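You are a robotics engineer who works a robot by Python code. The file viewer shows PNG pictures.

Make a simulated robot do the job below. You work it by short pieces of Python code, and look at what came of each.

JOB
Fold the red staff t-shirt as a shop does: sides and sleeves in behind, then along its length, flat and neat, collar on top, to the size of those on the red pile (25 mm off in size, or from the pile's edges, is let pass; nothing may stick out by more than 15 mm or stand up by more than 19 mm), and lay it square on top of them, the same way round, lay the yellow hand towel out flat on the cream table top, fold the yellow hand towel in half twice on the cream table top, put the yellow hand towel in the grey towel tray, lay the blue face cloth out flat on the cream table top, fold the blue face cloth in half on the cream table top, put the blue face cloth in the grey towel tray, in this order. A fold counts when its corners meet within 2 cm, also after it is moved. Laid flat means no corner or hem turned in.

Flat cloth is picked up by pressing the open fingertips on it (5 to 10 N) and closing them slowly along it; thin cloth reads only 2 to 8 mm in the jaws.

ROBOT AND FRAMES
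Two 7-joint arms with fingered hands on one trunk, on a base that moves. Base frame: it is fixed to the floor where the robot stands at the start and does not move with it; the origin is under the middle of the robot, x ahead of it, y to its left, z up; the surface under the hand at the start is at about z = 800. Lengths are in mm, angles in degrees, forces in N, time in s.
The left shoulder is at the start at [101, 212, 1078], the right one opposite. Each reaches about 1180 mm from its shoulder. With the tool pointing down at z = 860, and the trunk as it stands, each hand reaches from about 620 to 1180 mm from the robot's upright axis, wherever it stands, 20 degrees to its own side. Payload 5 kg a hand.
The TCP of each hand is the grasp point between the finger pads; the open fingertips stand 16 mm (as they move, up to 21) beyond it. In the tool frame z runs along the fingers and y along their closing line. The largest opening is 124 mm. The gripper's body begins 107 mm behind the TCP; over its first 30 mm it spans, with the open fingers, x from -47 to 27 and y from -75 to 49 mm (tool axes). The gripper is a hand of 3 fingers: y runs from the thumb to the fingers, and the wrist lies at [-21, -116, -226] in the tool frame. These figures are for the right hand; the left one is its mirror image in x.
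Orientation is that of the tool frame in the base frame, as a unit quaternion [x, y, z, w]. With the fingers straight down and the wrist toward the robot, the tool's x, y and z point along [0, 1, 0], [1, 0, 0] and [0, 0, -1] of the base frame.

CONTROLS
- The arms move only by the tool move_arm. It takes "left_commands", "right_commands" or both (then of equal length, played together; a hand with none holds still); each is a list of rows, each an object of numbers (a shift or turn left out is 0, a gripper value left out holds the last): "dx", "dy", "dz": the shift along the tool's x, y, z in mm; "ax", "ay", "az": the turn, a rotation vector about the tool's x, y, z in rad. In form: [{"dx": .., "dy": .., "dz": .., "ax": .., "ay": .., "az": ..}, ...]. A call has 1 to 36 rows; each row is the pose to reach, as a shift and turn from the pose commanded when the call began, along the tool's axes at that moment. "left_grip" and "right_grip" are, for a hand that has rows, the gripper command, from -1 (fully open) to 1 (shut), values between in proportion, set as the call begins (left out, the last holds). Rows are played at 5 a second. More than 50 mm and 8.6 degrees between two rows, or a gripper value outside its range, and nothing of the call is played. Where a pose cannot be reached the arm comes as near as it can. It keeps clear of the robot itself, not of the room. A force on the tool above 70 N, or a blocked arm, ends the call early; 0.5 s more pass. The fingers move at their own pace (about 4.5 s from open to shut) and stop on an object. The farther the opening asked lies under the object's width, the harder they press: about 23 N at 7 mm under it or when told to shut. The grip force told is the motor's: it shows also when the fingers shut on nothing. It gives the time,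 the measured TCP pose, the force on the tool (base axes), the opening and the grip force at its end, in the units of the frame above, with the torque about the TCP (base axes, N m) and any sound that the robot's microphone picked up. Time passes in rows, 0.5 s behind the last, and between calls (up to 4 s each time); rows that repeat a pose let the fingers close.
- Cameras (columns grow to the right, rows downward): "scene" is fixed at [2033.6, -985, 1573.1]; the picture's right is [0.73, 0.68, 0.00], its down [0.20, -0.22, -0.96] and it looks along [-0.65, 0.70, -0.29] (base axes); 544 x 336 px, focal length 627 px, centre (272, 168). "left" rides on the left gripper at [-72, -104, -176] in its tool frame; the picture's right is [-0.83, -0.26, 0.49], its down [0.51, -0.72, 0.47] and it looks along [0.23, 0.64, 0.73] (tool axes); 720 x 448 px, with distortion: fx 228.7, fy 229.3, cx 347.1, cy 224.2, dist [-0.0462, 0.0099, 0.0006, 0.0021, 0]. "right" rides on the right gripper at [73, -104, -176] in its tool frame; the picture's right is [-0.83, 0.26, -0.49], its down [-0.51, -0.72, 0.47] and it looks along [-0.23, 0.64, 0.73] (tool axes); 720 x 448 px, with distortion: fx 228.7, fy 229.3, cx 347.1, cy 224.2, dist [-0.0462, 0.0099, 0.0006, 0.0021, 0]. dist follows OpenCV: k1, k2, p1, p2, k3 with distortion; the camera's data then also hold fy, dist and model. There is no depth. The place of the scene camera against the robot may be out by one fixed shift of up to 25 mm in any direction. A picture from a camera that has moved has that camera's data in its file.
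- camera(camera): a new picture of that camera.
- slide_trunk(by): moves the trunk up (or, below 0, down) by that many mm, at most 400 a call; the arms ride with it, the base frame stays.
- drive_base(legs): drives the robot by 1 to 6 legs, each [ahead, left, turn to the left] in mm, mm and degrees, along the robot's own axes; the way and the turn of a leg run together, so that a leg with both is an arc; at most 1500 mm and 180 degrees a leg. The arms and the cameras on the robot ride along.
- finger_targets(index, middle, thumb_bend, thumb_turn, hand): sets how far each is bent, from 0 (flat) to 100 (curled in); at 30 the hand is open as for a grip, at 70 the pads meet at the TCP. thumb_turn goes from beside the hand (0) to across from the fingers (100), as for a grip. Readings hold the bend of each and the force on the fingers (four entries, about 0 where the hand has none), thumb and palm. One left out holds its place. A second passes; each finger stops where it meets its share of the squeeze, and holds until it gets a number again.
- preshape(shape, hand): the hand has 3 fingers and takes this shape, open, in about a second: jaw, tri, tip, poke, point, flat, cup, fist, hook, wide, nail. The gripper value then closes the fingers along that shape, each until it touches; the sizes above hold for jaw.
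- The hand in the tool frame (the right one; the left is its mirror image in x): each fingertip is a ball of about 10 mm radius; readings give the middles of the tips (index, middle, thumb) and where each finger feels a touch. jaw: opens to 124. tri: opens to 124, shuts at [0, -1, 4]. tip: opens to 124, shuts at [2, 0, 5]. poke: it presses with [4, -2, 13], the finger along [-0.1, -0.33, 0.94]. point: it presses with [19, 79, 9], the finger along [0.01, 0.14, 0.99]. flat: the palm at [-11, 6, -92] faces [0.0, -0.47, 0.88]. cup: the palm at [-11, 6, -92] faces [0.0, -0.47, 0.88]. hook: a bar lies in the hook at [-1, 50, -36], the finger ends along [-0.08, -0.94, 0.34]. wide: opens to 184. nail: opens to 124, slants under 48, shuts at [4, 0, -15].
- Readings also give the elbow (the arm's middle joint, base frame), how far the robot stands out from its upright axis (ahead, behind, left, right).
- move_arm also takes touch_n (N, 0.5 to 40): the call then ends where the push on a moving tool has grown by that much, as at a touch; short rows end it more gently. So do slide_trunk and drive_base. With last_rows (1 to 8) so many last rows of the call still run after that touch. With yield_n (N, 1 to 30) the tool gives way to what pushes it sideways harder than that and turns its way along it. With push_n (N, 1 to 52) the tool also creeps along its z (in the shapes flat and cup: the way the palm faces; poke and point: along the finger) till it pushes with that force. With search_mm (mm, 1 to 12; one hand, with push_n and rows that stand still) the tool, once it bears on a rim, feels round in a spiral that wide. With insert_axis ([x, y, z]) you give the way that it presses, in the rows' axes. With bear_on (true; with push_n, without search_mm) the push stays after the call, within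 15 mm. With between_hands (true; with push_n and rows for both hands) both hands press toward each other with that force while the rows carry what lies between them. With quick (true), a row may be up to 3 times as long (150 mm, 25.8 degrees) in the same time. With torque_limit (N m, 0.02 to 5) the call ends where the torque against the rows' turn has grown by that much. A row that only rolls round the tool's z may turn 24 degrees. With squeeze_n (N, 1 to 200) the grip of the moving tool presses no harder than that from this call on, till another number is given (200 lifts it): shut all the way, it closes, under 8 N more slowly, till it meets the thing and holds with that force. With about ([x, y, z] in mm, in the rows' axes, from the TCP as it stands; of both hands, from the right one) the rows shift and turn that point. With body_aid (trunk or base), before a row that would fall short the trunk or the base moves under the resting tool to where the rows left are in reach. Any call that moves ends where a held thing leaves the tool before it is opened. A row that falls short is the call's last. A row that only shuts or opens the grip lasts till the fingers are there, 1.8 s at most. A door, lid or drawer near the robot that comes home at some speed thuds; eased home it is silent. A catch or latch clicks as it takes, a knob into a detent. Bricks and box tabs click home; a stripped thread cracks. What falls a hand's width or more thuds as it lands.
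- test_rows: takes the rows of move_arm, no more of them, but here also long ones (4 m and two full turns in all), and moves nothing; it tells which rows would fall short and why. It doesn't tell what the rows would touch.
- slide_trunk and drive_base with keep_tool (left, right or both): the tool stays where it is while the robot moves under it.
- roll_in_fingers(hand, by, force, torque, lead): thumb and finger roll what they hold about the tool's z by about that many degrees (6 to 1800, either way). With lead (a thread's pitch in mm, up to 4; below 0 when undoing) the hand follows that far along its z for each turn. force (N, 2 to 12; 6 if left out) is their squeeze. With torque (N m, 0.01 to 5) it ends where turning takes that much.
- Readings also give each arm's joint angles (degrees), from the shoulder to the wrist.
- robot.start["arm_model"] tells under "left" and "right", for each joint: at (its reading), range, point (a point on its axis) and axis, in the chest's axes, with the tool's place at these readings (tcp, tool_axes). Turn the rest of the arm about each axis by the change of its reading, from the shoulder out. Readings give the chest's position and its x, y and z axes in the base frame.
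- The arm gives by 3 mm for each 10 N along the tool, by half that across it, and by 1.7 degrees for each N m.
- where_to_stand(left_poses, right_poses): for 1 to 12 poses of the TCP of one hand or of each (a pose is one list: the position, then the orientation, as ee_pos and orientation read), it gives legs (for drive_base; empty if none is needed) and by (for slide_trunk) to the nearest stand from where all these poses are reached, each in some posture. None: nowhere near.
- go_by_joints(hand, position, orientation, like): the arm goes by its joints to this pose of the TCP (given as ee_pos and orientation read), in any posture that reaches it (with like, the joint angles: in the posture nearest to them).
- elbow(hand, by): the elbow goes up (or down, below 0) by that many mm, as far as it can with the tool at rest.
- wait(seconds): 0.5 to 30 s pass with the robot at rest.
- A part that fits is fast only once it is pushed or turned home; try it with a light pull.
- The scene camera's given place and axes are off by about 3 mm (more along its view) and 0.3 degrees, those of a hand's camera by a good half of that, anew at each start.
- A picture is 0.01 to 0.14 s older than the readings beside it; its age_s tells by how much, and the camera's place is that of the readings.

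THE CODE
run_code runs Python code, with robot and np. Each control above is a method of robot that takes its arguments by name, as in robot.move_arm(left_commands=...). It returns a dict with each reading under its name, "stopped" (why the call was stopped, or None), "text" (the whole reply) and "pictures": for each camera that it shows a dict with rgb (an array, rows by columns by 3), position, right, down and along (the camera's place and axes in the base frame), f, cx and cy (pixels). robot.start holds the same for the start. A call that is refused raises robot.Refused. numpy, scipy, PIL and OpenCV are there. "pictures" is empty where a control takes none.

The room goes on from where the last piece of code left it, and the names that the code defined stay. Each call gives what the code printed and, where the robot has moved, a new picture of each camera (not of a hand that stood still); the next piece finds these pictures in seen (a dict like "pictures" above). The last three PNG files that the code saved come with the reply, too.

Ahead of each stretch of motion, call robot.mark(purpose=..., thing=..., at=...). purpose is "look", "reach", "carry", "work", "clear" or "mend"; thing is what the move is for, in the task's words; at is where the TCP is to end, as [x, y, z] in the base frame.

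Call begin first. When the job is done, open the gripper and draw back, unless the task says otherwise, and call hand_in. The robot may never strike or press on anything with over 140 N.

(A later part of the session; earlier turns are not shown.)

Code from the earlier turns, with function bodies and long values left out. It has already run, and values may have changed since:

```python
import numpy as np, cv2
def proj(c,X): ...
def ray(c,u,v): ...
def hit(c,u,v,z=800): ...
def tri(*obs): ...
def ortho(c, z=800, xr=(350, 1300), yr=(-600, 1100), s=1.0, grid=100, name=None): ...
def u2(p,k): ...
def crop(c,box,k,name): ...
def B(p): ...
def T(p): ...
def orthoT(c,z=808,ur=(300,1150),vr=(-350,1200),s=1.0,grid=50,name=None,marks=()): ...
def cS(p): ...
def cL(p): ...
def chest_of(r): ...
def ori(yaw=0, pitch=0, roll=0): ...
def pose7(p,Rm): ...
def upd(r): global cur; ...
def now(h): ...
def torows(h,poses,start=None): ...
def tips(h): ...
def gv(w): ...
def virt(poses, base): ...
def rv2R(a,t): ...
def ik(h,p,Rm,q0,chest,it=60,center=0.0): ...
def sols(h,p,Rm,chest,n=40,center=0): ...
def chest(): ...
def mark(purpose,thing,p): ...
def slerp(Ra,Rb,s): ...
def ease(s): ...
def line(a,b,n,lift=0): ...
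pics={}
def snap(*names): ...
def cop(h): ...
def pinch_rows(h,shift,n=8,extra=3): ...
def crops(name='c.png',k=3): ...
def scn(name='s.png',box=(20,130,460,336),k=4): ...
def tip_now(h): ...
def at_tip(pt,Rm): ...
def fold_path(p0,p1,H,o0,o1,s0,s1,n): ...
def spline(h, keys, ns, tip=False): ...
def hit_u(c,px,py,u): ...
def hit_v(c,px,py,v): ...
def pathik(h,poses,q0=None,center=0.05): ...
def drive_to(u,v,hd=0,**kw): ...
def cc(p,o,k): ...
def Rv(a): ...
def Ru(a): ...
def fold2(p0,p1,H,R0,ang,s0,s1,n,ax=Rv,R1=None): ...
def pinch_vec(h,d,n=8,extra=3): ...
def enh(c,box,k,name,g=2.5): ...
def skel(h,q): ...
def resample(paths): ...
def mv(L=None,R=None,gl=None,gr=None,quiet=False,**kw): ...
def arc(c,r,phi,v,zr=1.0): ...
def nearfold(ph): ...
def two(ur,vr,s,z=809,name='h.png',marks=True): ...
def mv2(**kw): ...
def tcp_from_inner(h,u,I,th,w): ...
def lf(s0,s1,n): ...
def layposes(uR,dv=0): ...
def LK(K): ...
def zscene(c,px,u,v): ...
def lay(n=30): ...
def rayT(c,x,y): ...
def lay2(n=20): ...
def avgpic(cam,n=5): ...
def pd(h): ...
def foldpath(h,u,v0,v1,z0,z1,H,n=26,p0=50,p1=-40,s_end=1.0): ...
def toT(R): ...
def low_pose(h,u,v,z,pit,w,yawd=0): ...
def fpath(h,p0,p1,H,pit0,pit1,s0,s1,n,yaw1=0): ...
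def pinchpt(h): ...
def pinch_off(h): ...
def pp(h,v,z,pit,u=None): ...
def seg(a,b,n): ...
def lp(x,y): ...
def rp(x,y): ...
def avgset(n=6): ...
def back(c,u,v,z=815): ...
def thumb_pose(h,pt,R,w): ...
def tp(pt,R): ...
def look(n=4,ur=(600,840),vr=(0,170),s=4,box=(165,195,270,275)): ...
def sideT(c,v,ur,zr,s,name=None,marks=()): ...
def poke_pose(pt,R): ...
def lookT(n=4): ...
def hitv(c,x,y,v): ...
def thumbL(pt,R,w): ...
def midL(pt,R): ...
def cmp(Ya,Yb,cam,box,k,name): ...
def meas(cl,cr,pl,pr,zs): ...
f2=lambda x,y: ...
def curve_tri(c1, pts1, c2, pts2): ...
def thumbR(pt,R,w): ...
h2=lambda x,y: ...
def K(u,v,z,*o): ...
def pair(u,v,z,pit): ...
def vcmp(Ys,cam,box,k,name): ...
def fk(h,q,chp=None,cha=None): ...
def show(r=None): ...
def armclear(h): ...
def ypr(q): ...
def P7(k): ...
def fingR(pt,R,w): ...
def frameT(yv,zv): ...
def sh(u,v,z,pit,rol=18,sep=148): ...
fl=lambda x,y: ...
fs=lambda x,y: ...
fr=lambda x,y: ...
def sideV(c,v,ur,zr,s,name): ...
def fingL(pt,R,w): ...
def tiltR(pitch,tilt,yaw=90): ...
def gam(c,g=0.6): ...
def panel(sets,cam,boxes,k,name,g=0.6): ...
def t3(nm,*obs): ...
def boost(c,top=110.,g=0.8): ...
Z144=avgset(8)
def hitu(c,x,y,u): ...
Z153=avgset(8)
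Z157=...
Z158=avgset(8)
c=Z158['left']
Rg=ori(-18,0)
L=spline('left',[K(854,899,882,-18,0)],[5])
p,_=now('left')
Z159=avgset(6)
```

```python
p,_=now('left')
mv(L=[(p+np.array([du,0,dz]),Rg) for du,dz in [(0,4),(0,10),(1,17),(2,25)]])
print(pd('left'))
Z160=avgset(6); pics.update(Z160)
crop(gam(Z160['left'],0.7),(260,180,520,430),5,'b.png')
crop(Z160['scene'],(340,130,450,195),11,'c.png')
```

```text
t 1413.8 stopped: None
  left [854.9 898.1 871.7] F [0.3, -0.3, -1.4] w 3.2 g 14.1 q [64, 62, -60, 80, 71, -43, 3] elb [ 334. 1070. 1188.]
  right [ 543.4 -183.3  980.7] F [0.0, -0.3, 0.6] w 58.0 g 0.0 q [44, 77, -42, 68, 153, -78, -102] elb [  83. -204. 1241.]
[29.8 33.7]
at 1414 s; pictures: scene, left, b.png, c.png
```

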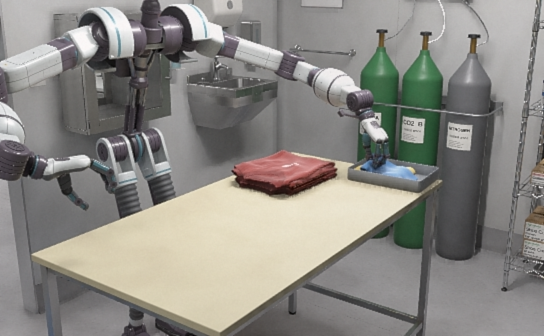

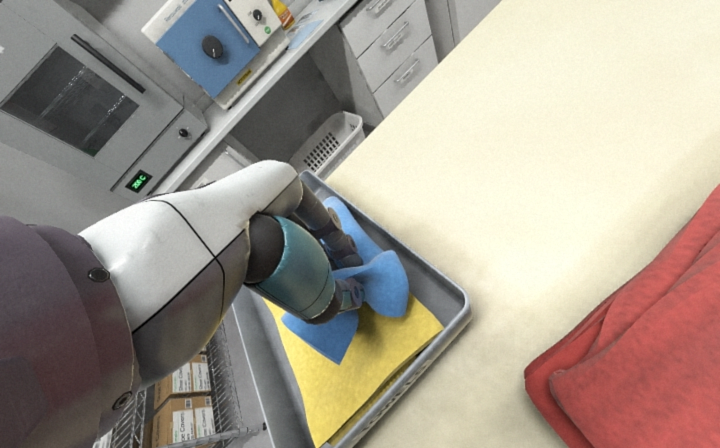

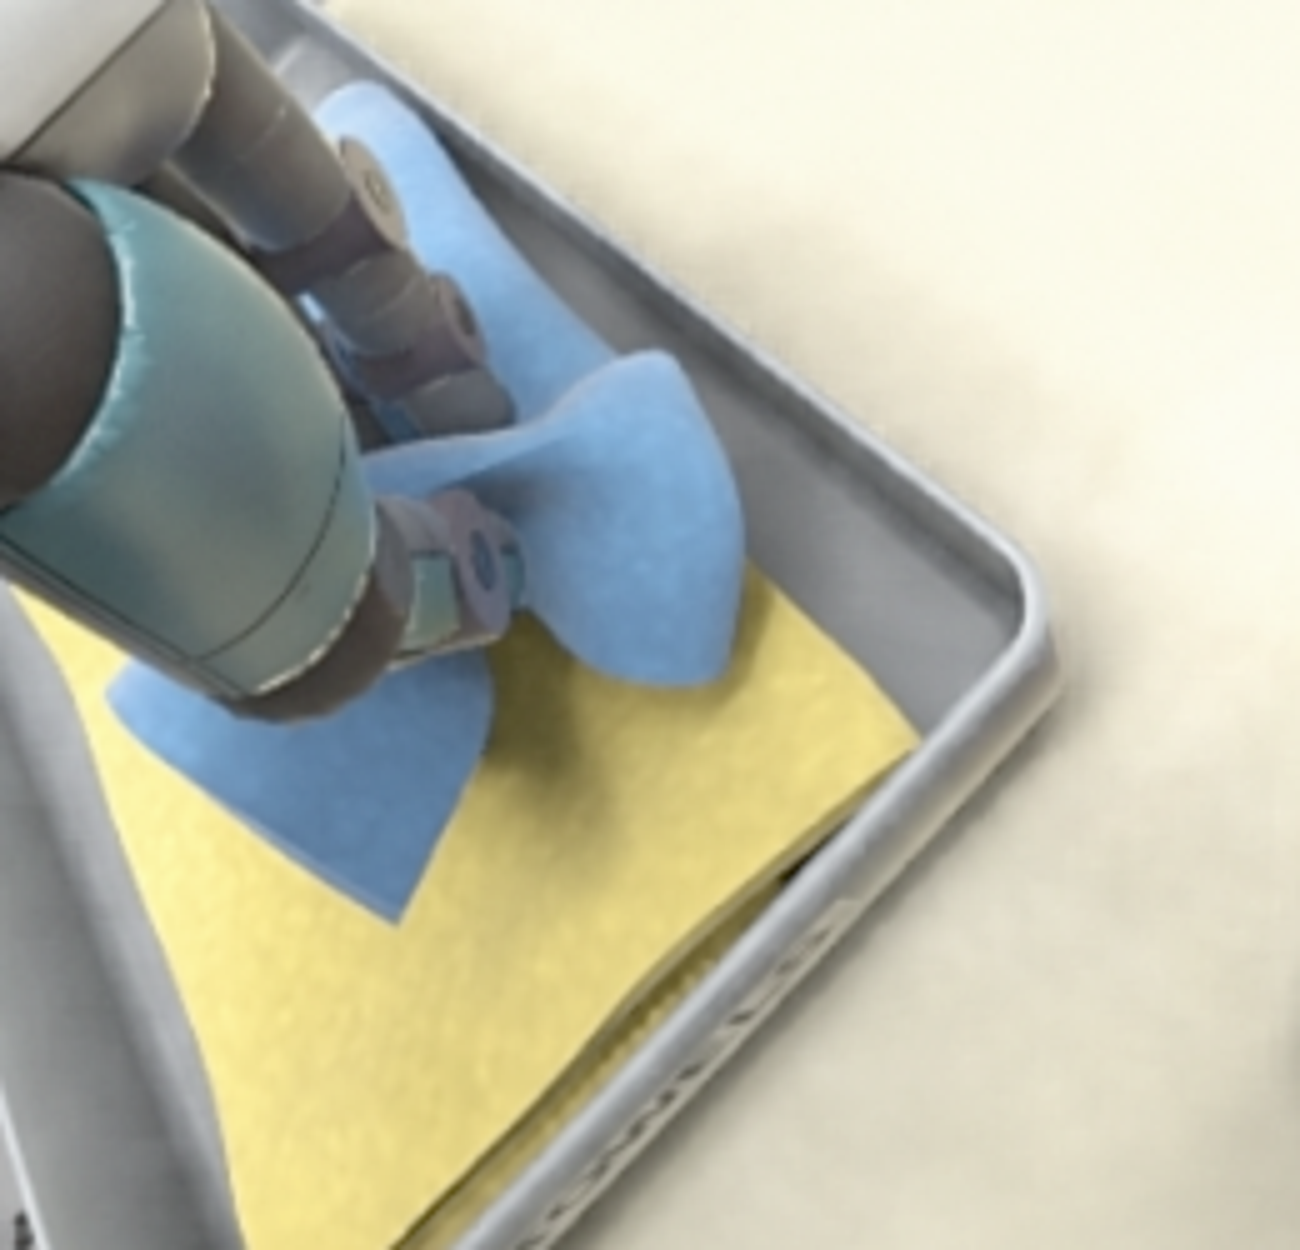

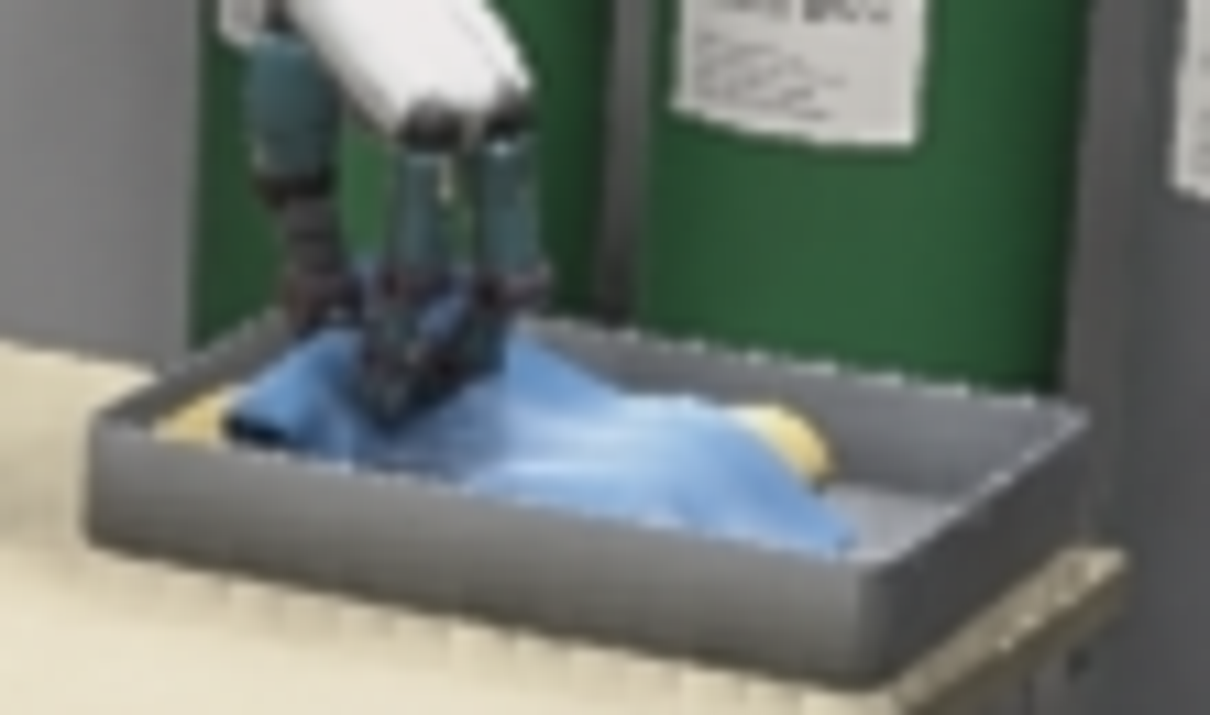

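```python
Z161=avgset(4); pics.update(Z161)
print(now('left')[0].round(1), pd('left'), armclear('left'))
print(now('right')[0].round(1))
from PIL import Image
Image.fromarray(pics['scene']['rgb'].astype('uint8')).resize((1088,672),Image.LANCZOS).save('s.png')
Image.fromarray(pics['left']['rgb'].astype('uint8')).resize((1440,896),Image.LANCZOS).save('l.png')
```

```text
[854.9 898.1 871.7] [29.8 33.7] [([334.0, 1069.0], 1127), ([480.0, 1029.0], 1084), ([564.0, 1005.0], 1066), ([635.0, 985.0], 1057), ([752.0, 953.0], 1042)]
[ 543.4 -183.3  980.7]
at 1414 s; pictures: s.png, l.png
```

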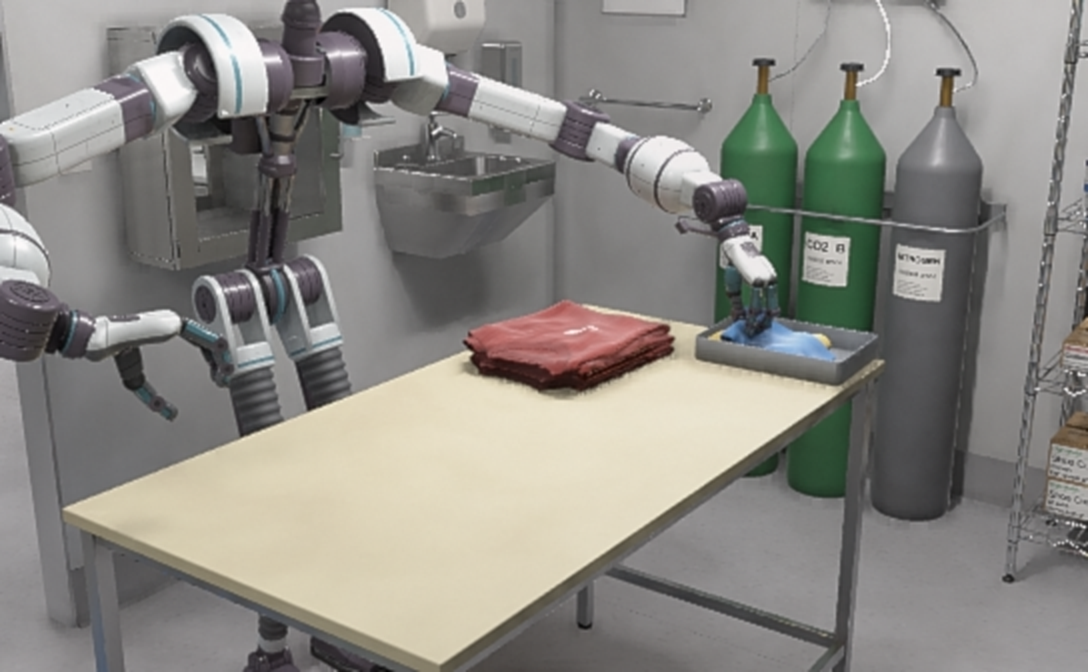

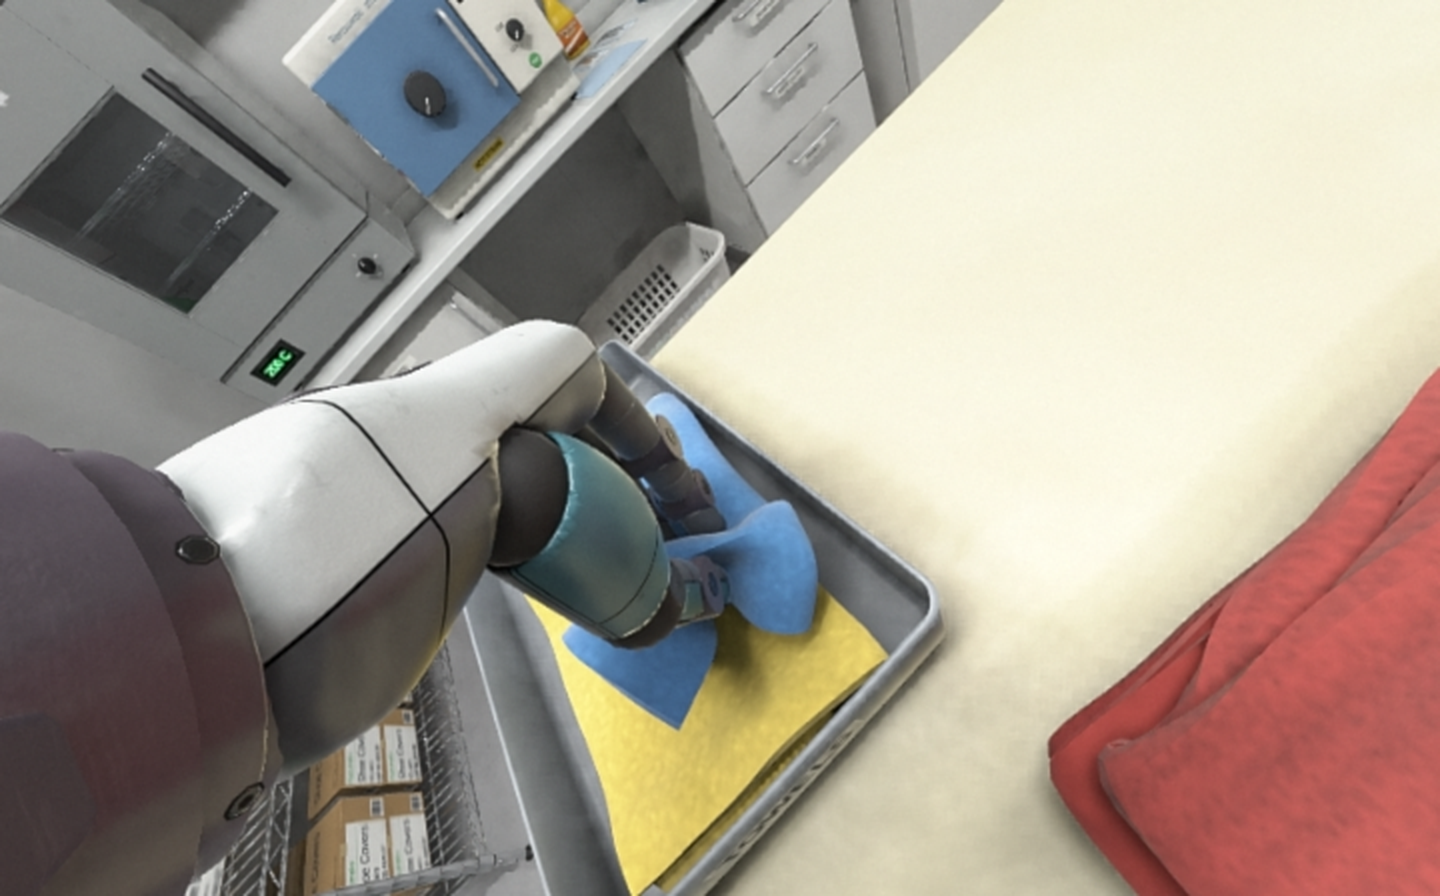

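```python
path=spline('left',[K(872,903,915,-14,2),K(905,910,965,-8,6),K(935,915,1015,0,12),K(935,915,1055,5,15)],[4,4,4,3])
t=robot.test_rows(left_commands=torows('left',path))['text']; print(t[:300])
if t.startswith('every'):
    mark('mend','blue face cloth',(935,915,1055))
    mv2(L=path)
    print(pd('left'))
    Z162=avgset(4); pics.update(Z162)
    crop('scene' if False else pics['scene'],(320,70,470,205),6,'s.png')
    Image.fromarray(pics['left']['rgb']).resize((1440,896),Image.LANCZOS).save('l.png')
```

```text
every row is in reach
left fingertips at the last pose, as now bent (base frame): [[825.0, 1019.0, 1053.0], [821.0, 1043.0, 1052.0], [797.0, 1022.0, 1047.0]]
t 1417.2 stopped: None
  left [ 934.9  915.2 1055.2] F [0.6, -0.2, -1.4] w 2.9 g 13.7 q [72, 63, -54, 87, 44, -50, 40] elb [ 347. 1073. 1222.]
  right [ 543.4 -183.2  980.6] F [0.0, -0.3, 0.7] w 58.0 g 0.1 q [44, 77, -42, 68, 153, -78, -102] elb [  82. -204. 1241.]
[29.7 32.1]
at 1418 s; pictures: scene, left, s.png, l.png
```

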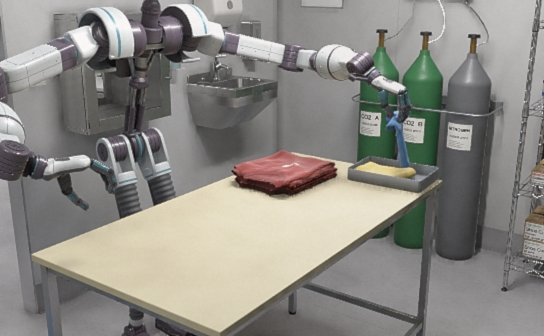

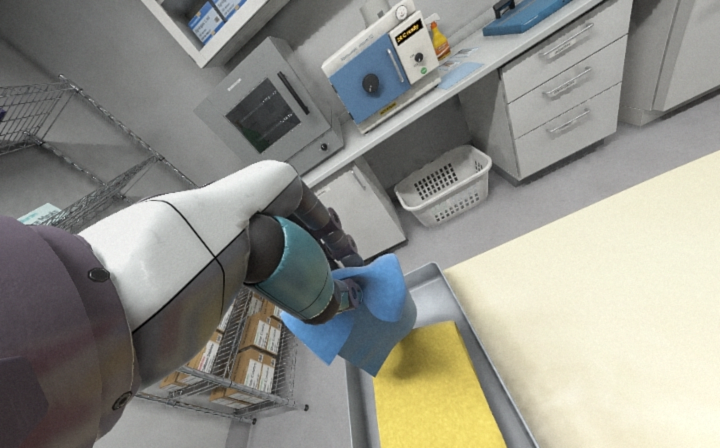

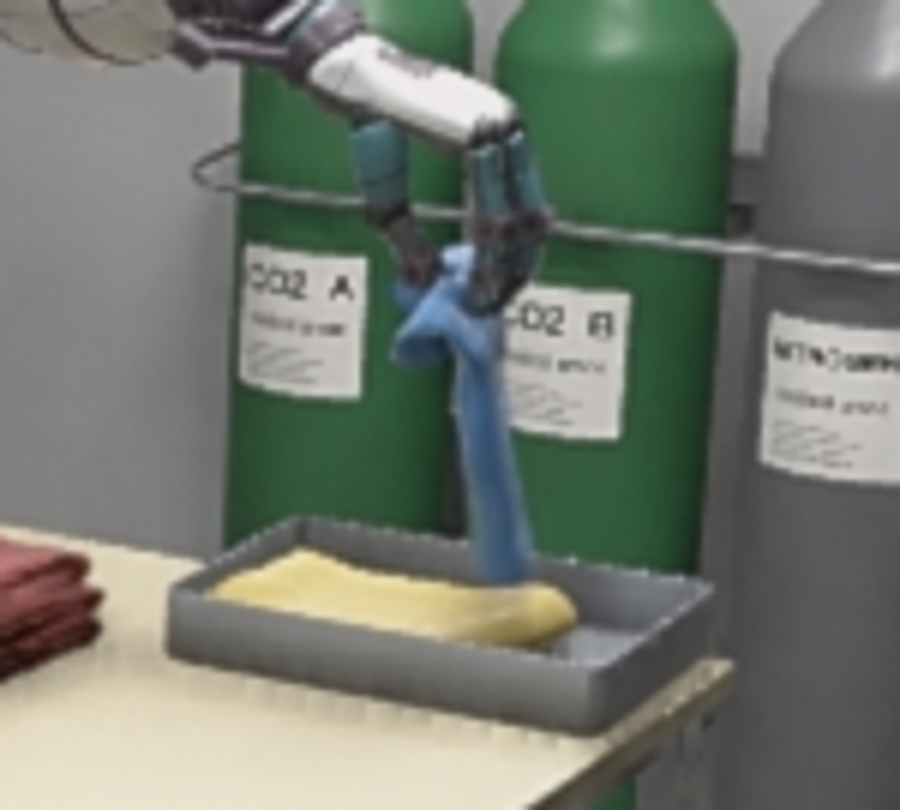

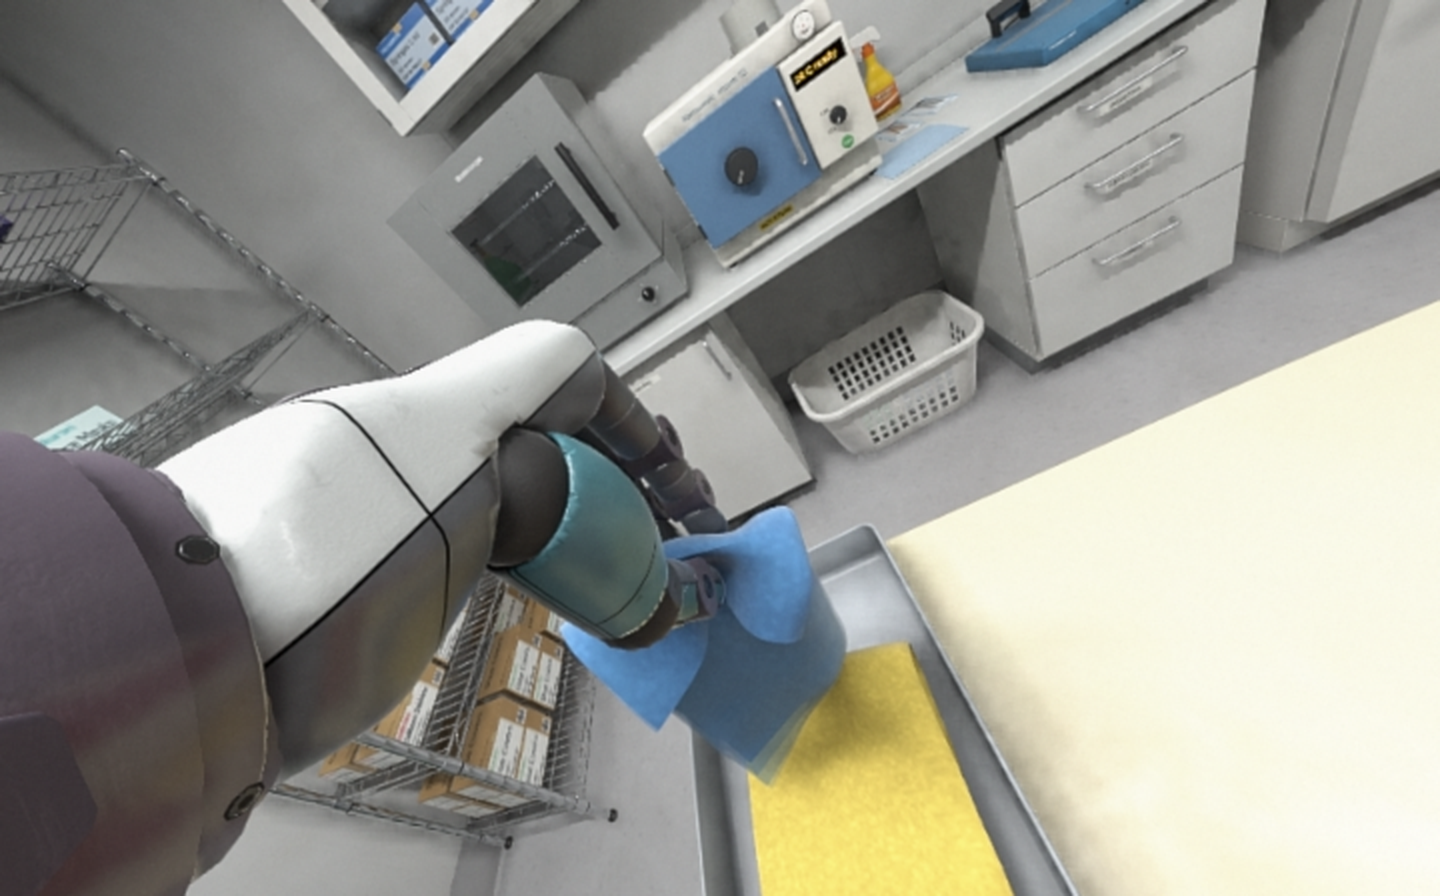

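```python
def reach(h,p,R):
    t=robot.test_rows(**{h+'_commands':torows(h,[(p,R)])})['text']; return t.startswith('every'),t
for uu in (830,880):
  for yaw in (-60,-75,-90):
    out=[]
    for pit in (15,25,35,45):
        p,R=thumbL((uu,864,846),ori(yaw,pit),30)
        ok,t=reach('left',p,R); out.append((pit,ok))
    print(uu,yaw,out)
print(t[:500])
orthoT(pics['left'],z=852,ur=(740,1100),vr=(780,1100),s=2.5,name='o.png')
sideT(pics['scene'],915,(780,1060),(800,1100),3,name='s.png')
```

```text
830 -60 [(15, True), (25, True), (35, True), (45, True)]
830 -75 [(15, True), (25, True), (35, True), (45, True)]
830 -90 [(15, True), (25, True), (35, True), (45, False)]
880 -60 [(15, True), (25, True), (35, True), (45, True)]
880 -75 [(15, True), (25, True), (35, True), (45, False)]
880 -90 [(15, True), (25, False), (35, False), (45, False)]
left hand would fall short: row 1 (row 1: the arm is stretched; short by 39.0 mm and 18.0 degrees; the last pose is in reach with the trunk moved by -100.0 mm; with body_aid the robot looks for a place from which the rows are in reach)
left fingertips at the last pose, as now bent (base frame): [[759.0, 940.0, 871.0], [784.0, 940.0, 871.0], [768.0, 962.0, 854.0]]
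at 1420 s; pictures: scene, o.png, s.png
```

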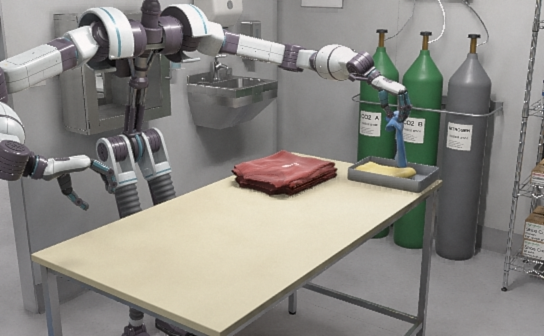

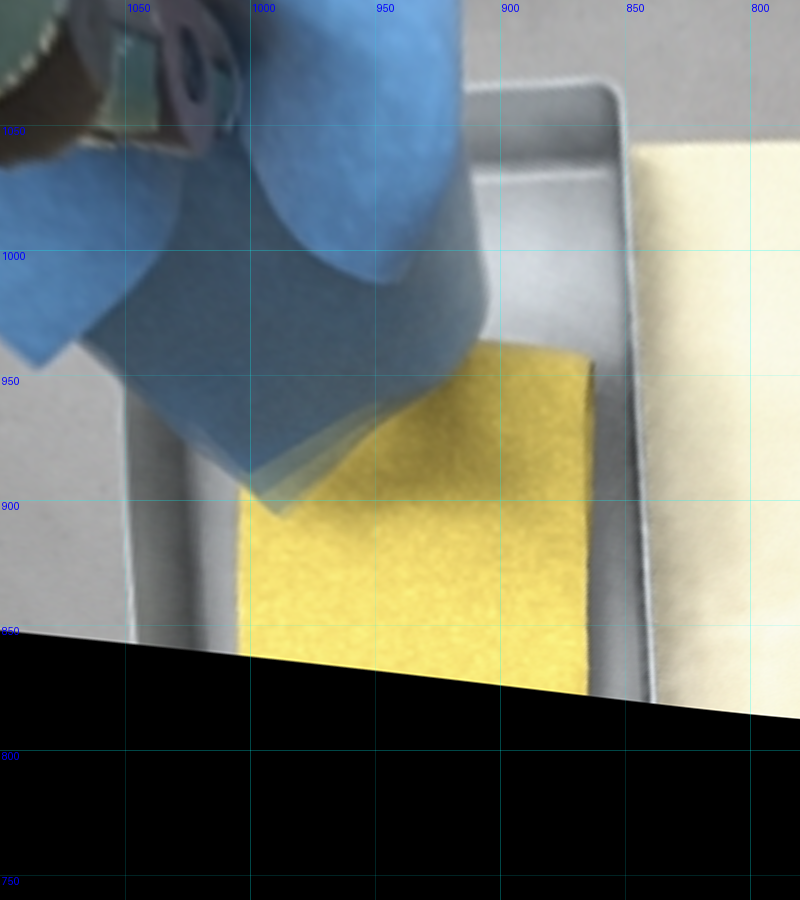

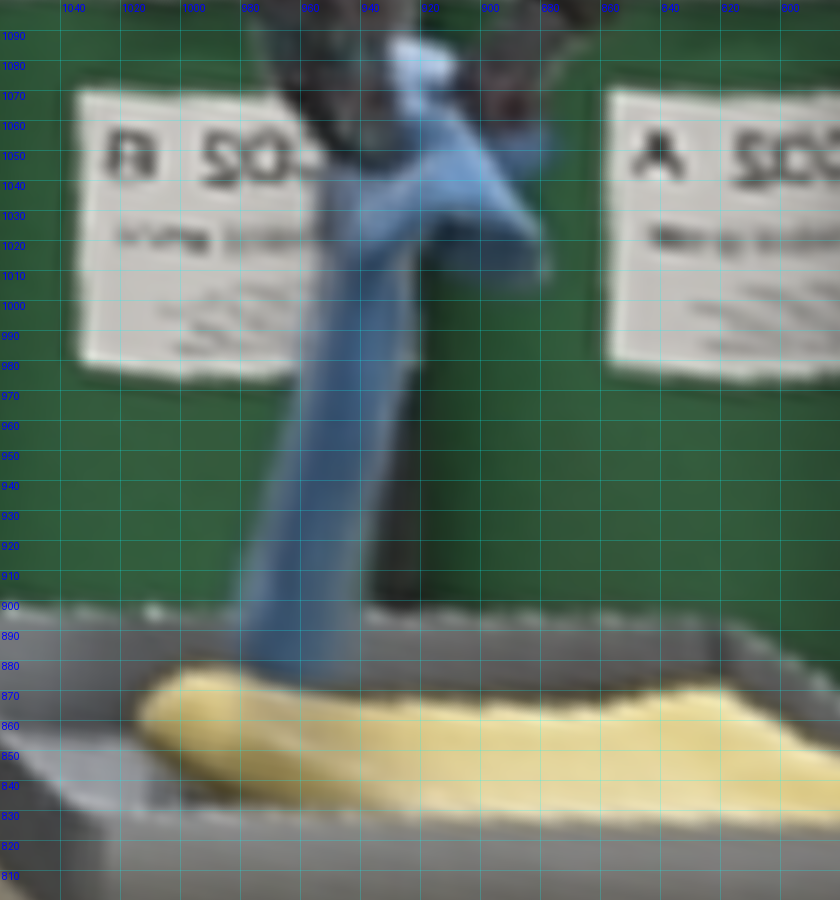

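```python
Z163=avgset(5); pics.update(Z163)
crop(pics['left'],(270,240,430,400),6,'l.png'); crop(pics['scene'],(375,100,430,180),12,'s.png')
```

```text
at 1420 s; pictures: l.png, s.png
```

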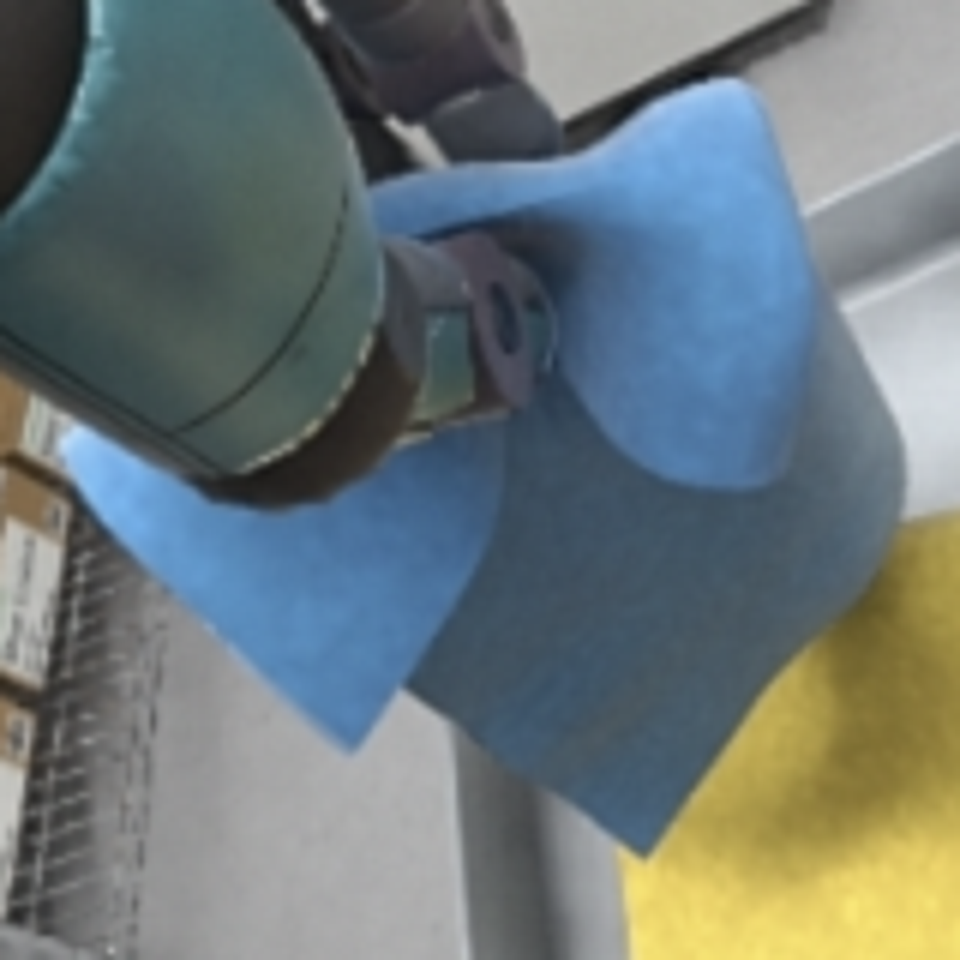

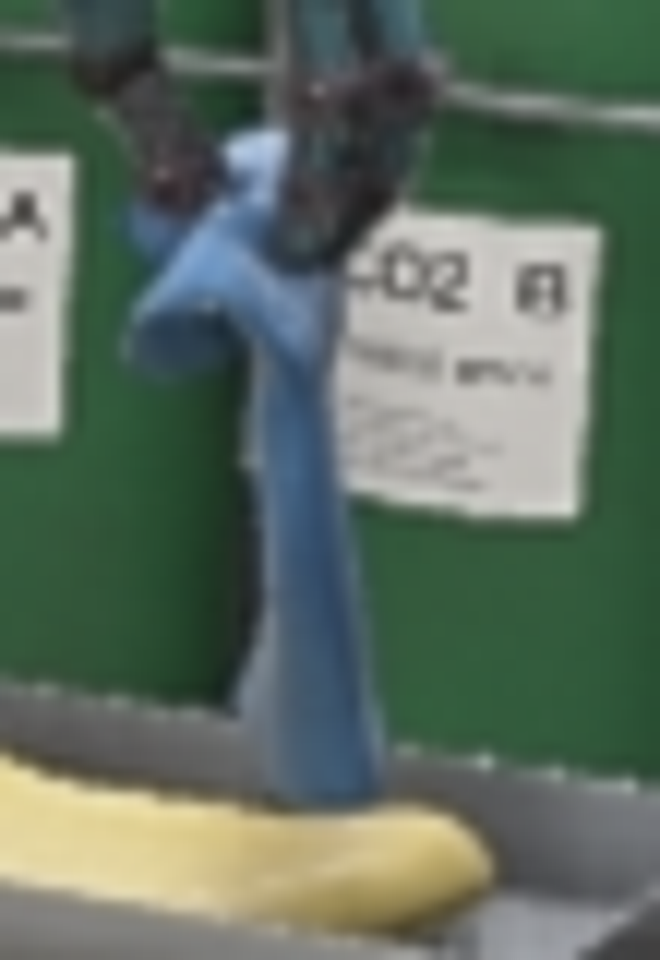

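```python
t3('hem',(pics['left'],377.5,383),(pics['scene'],394.6,158.8))
t3('fold',(pics['left'],416,334),(pics['scene'],402.5,167.5))
t3('Bwing',(pics['left'],329,365),(pics['scene'],386.5,120))
for (u,v,z,yaw,p) in [(860,850,1060,90,15),(860,850,1020,90,15),(860,780,985,90,15),(860,700,900,90,8),(860,670,826,90,1)]:
    print((u,v,z),reach('left',*K(u,v,z,yaw,p))[0])
```

```text
hem [897. 983. 878.] [1.9 1.9]
fold [954. 921. 865.] [4. 4.]
Bwing [ 868.  948. 1037.] [0.4 0.4]
(860, 850, 1060) True
(860, 850, 1020) True
(860, 780, 985) True
(860, 700, 900) True
(860, 670, 826) True
at 1420 s; pictures: scene
```

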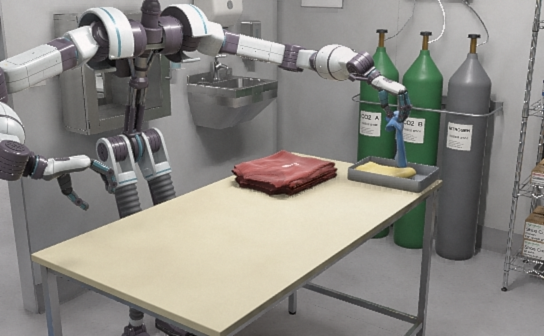

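```python
path=spline('left',[K(912,900,1060,35,14),K(890,888,1050,62,12)],[6,6])
t=robot.test_rows(left_commands=torows('left',path))['text']; print(t[:200])
if t.startswith('every'):
    mark('mend','blue face cloth',(890,888,1050))
    mv2(L=path)
    print(pd('left'),armclear('left'))
    Z164=avgset(3); Z164=avgset(4); pics.update(Z164)
    crop(pics['scene'],(320,70,470,205),6,'s.png')
    Image.fromarray(pics['left']['rgb']).resize((1440,896),Image.LANCZOS).save('l.png')
```

```text
every row is in reach
left fingertips at the last pose, as now bent (base frame): [[784.0, 999.0, 1047.0], [761.0, 1011.0, 1046.0], [763.0, 979.0, 1043.0]]
t 1423.4 stopped: None
  left [ 889.7  887.7 1049.9] F [0.8, -0.3, -1.0] w 1.5 g 14.1 q [74, 48, -54, 88, 19, -103, 88] elb [ 426.  991. 1183.]
  right [ 543.3 -183.1  980.8] F [0.0, -0.1, 0.6] w 58.0 g 0.2 q [44, 77, -42, 68, 153, -78, -102] elb [  82. -204. 1241.]
[29.7 30.4] [([425.0, 991.0], 1123), ([555.0, 909.0], 1133), ([629.0, 862.0], 1146), ([692.0, 822.0], 1163), ([796.0, 756.0], 1191)]
at 1424 s; pictures: scene, left, s.png, l.png
```

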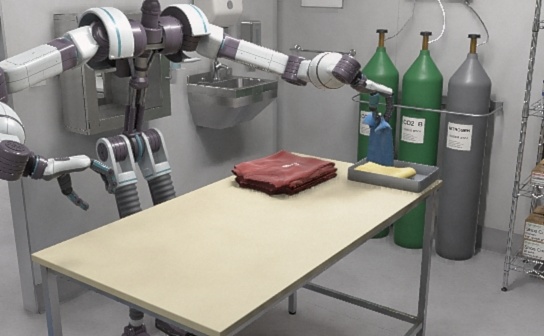

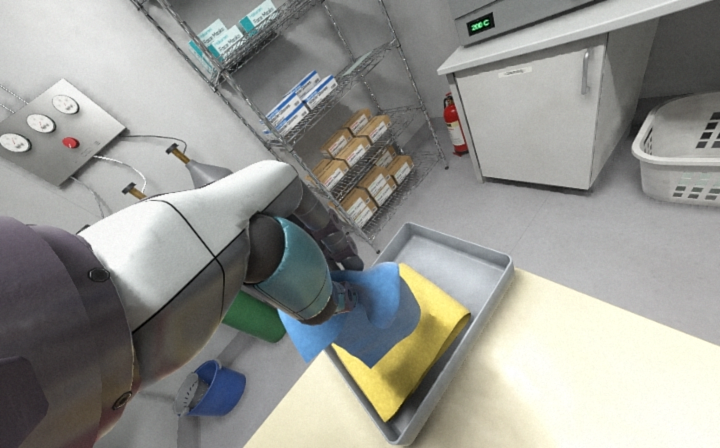

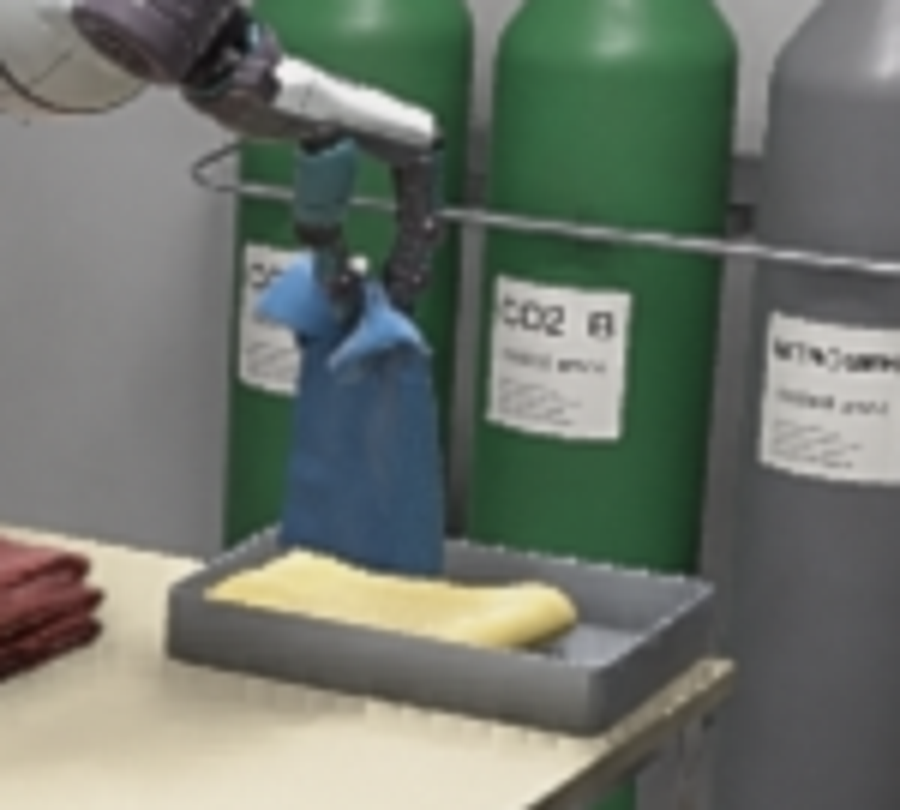

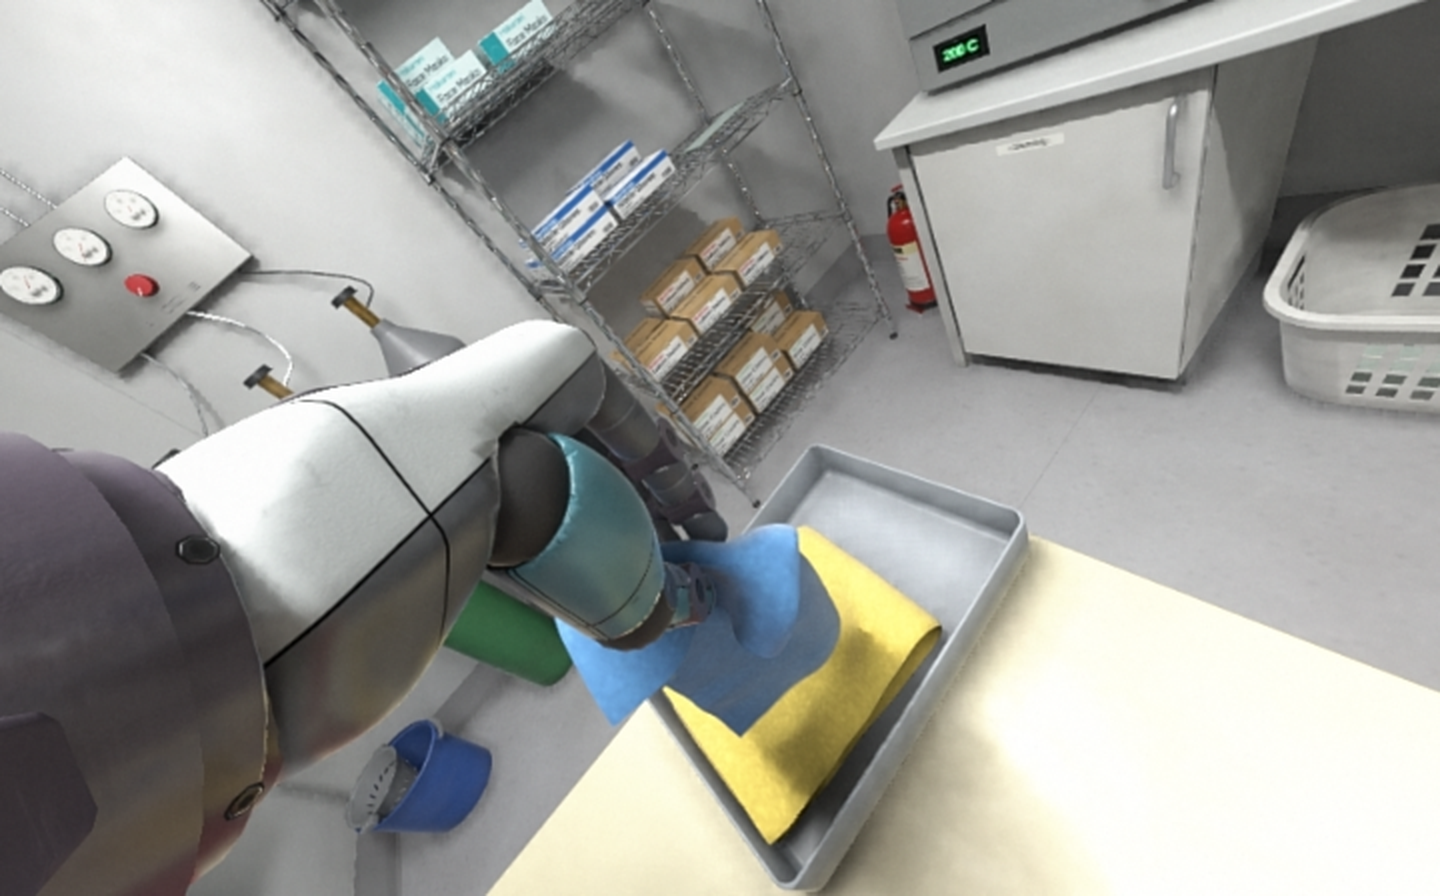

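```python
t3('hem',(pics['left'],371,368),(pics['scene'],366.7,160.8))
t3('fold',(pics['left'],419,318),(pics['scene'],393.5,165.5))
crop(pics['left'],(270,240,430,400),6,'l.png'); crop(pics['scene'],(355,100,410,180),12,'s.png')
print(tips('left').round(0))
```

```text
hem [812. 908. 872.] [0.9 0.9]
fold [919. 904. 871.] [8.8 8.8]
[[ 902.  890. 1047.]
 [ 881.  907. 1045.]
 [ 876.  877. 1044.]]
at 1424 s; pictures: l.png, s.png
```

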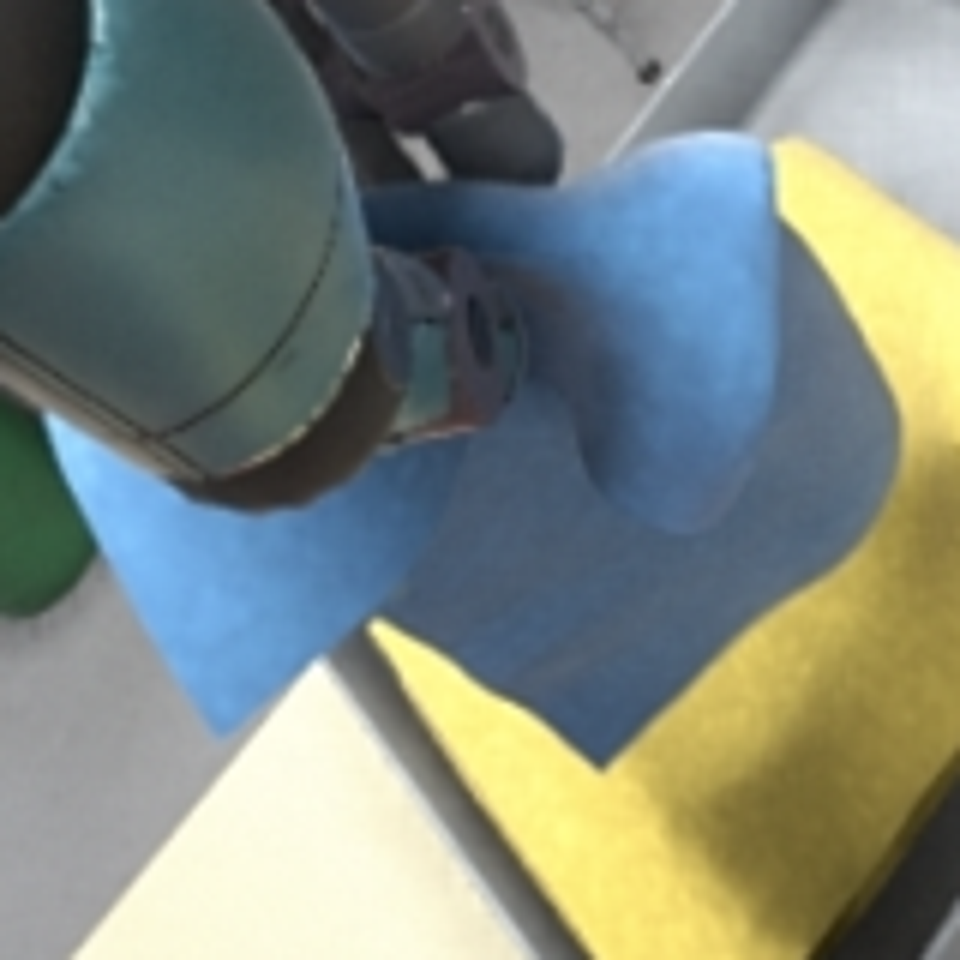

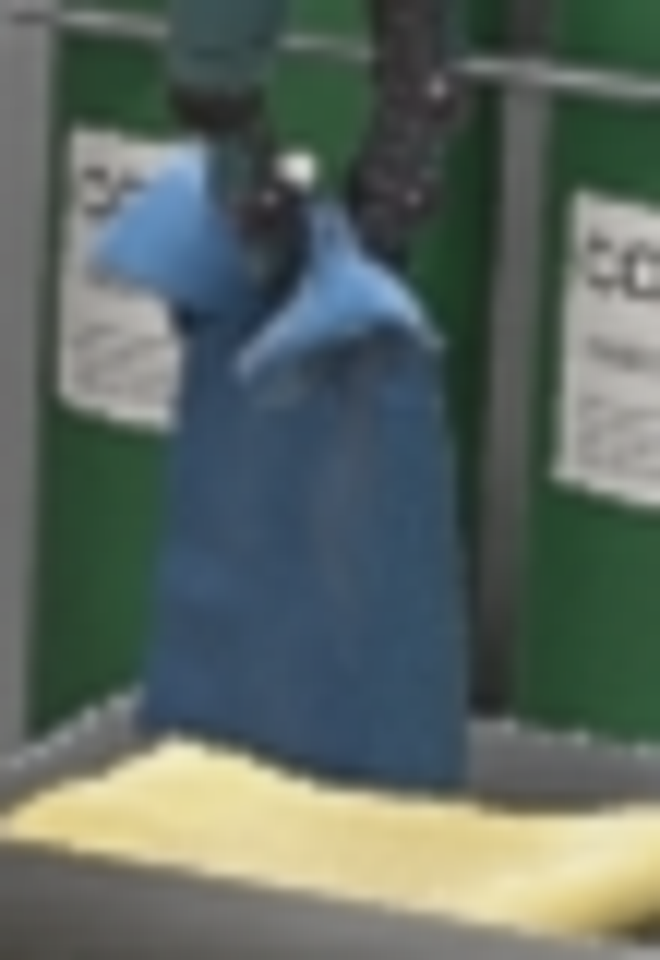

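```python
path=spline('left',[K(886,868,1008,62,12),K(885,822,984,62,12),K(885,775,948,62,10),K(885,735,905,62,6),K(885,712,868,62,3)],[4,4,4,4,4])
t=robot.test_rows(left_commands=torows('left',path))['text']; print(t[:200])
if t.startswith('every'):
    mark('mend','blue face cloth',(885,712,868))
    mv2(L=path)
    print(pd('left'),armclear('left'))
    Z165=avgset(3); Z165=avgset(4); pics.update(Z165)
    crop(pics['scene'],(310,120,450,215),7,'s.png')
    Image.fromarray(pics['left']['rgb']).resize((1440,896),Image.LANCZOS).save('l.png')
```

```text
every row is in reach
left fingertips at the last pose, as now bent (base frame): [[800.0, 821.0, 864.0], [779.0, 834.0, 862.0], [775.0, 803.0, 865.0]]
t 1428.6 stopped: None
  left [885.6 711.4 868.4] F [0.3, -0.2, -1.1] w 1.5 g 13.9 q [67, 32, -57, 78, 18, -100, 99] elb [ 454.  879. 1094.]
  right [ 543.5 -183.2  980.8] F [-0.1, -0.2, 0.5] w 58.0 g 0.1 q [44, 77, -42, 68, 153, -78, -102] elb [  82. -204. 1241.]
[30.6 30.7] [([454.0, 879.0], 1034), ([577.0, 785.0], 1020), ([648.0, 731.0], 1018), ([707.0, 685.0], 1024), ([806.0, 610.0], 1033)]
at 1429 s; pictures: scene, left, s.png, l.png
```

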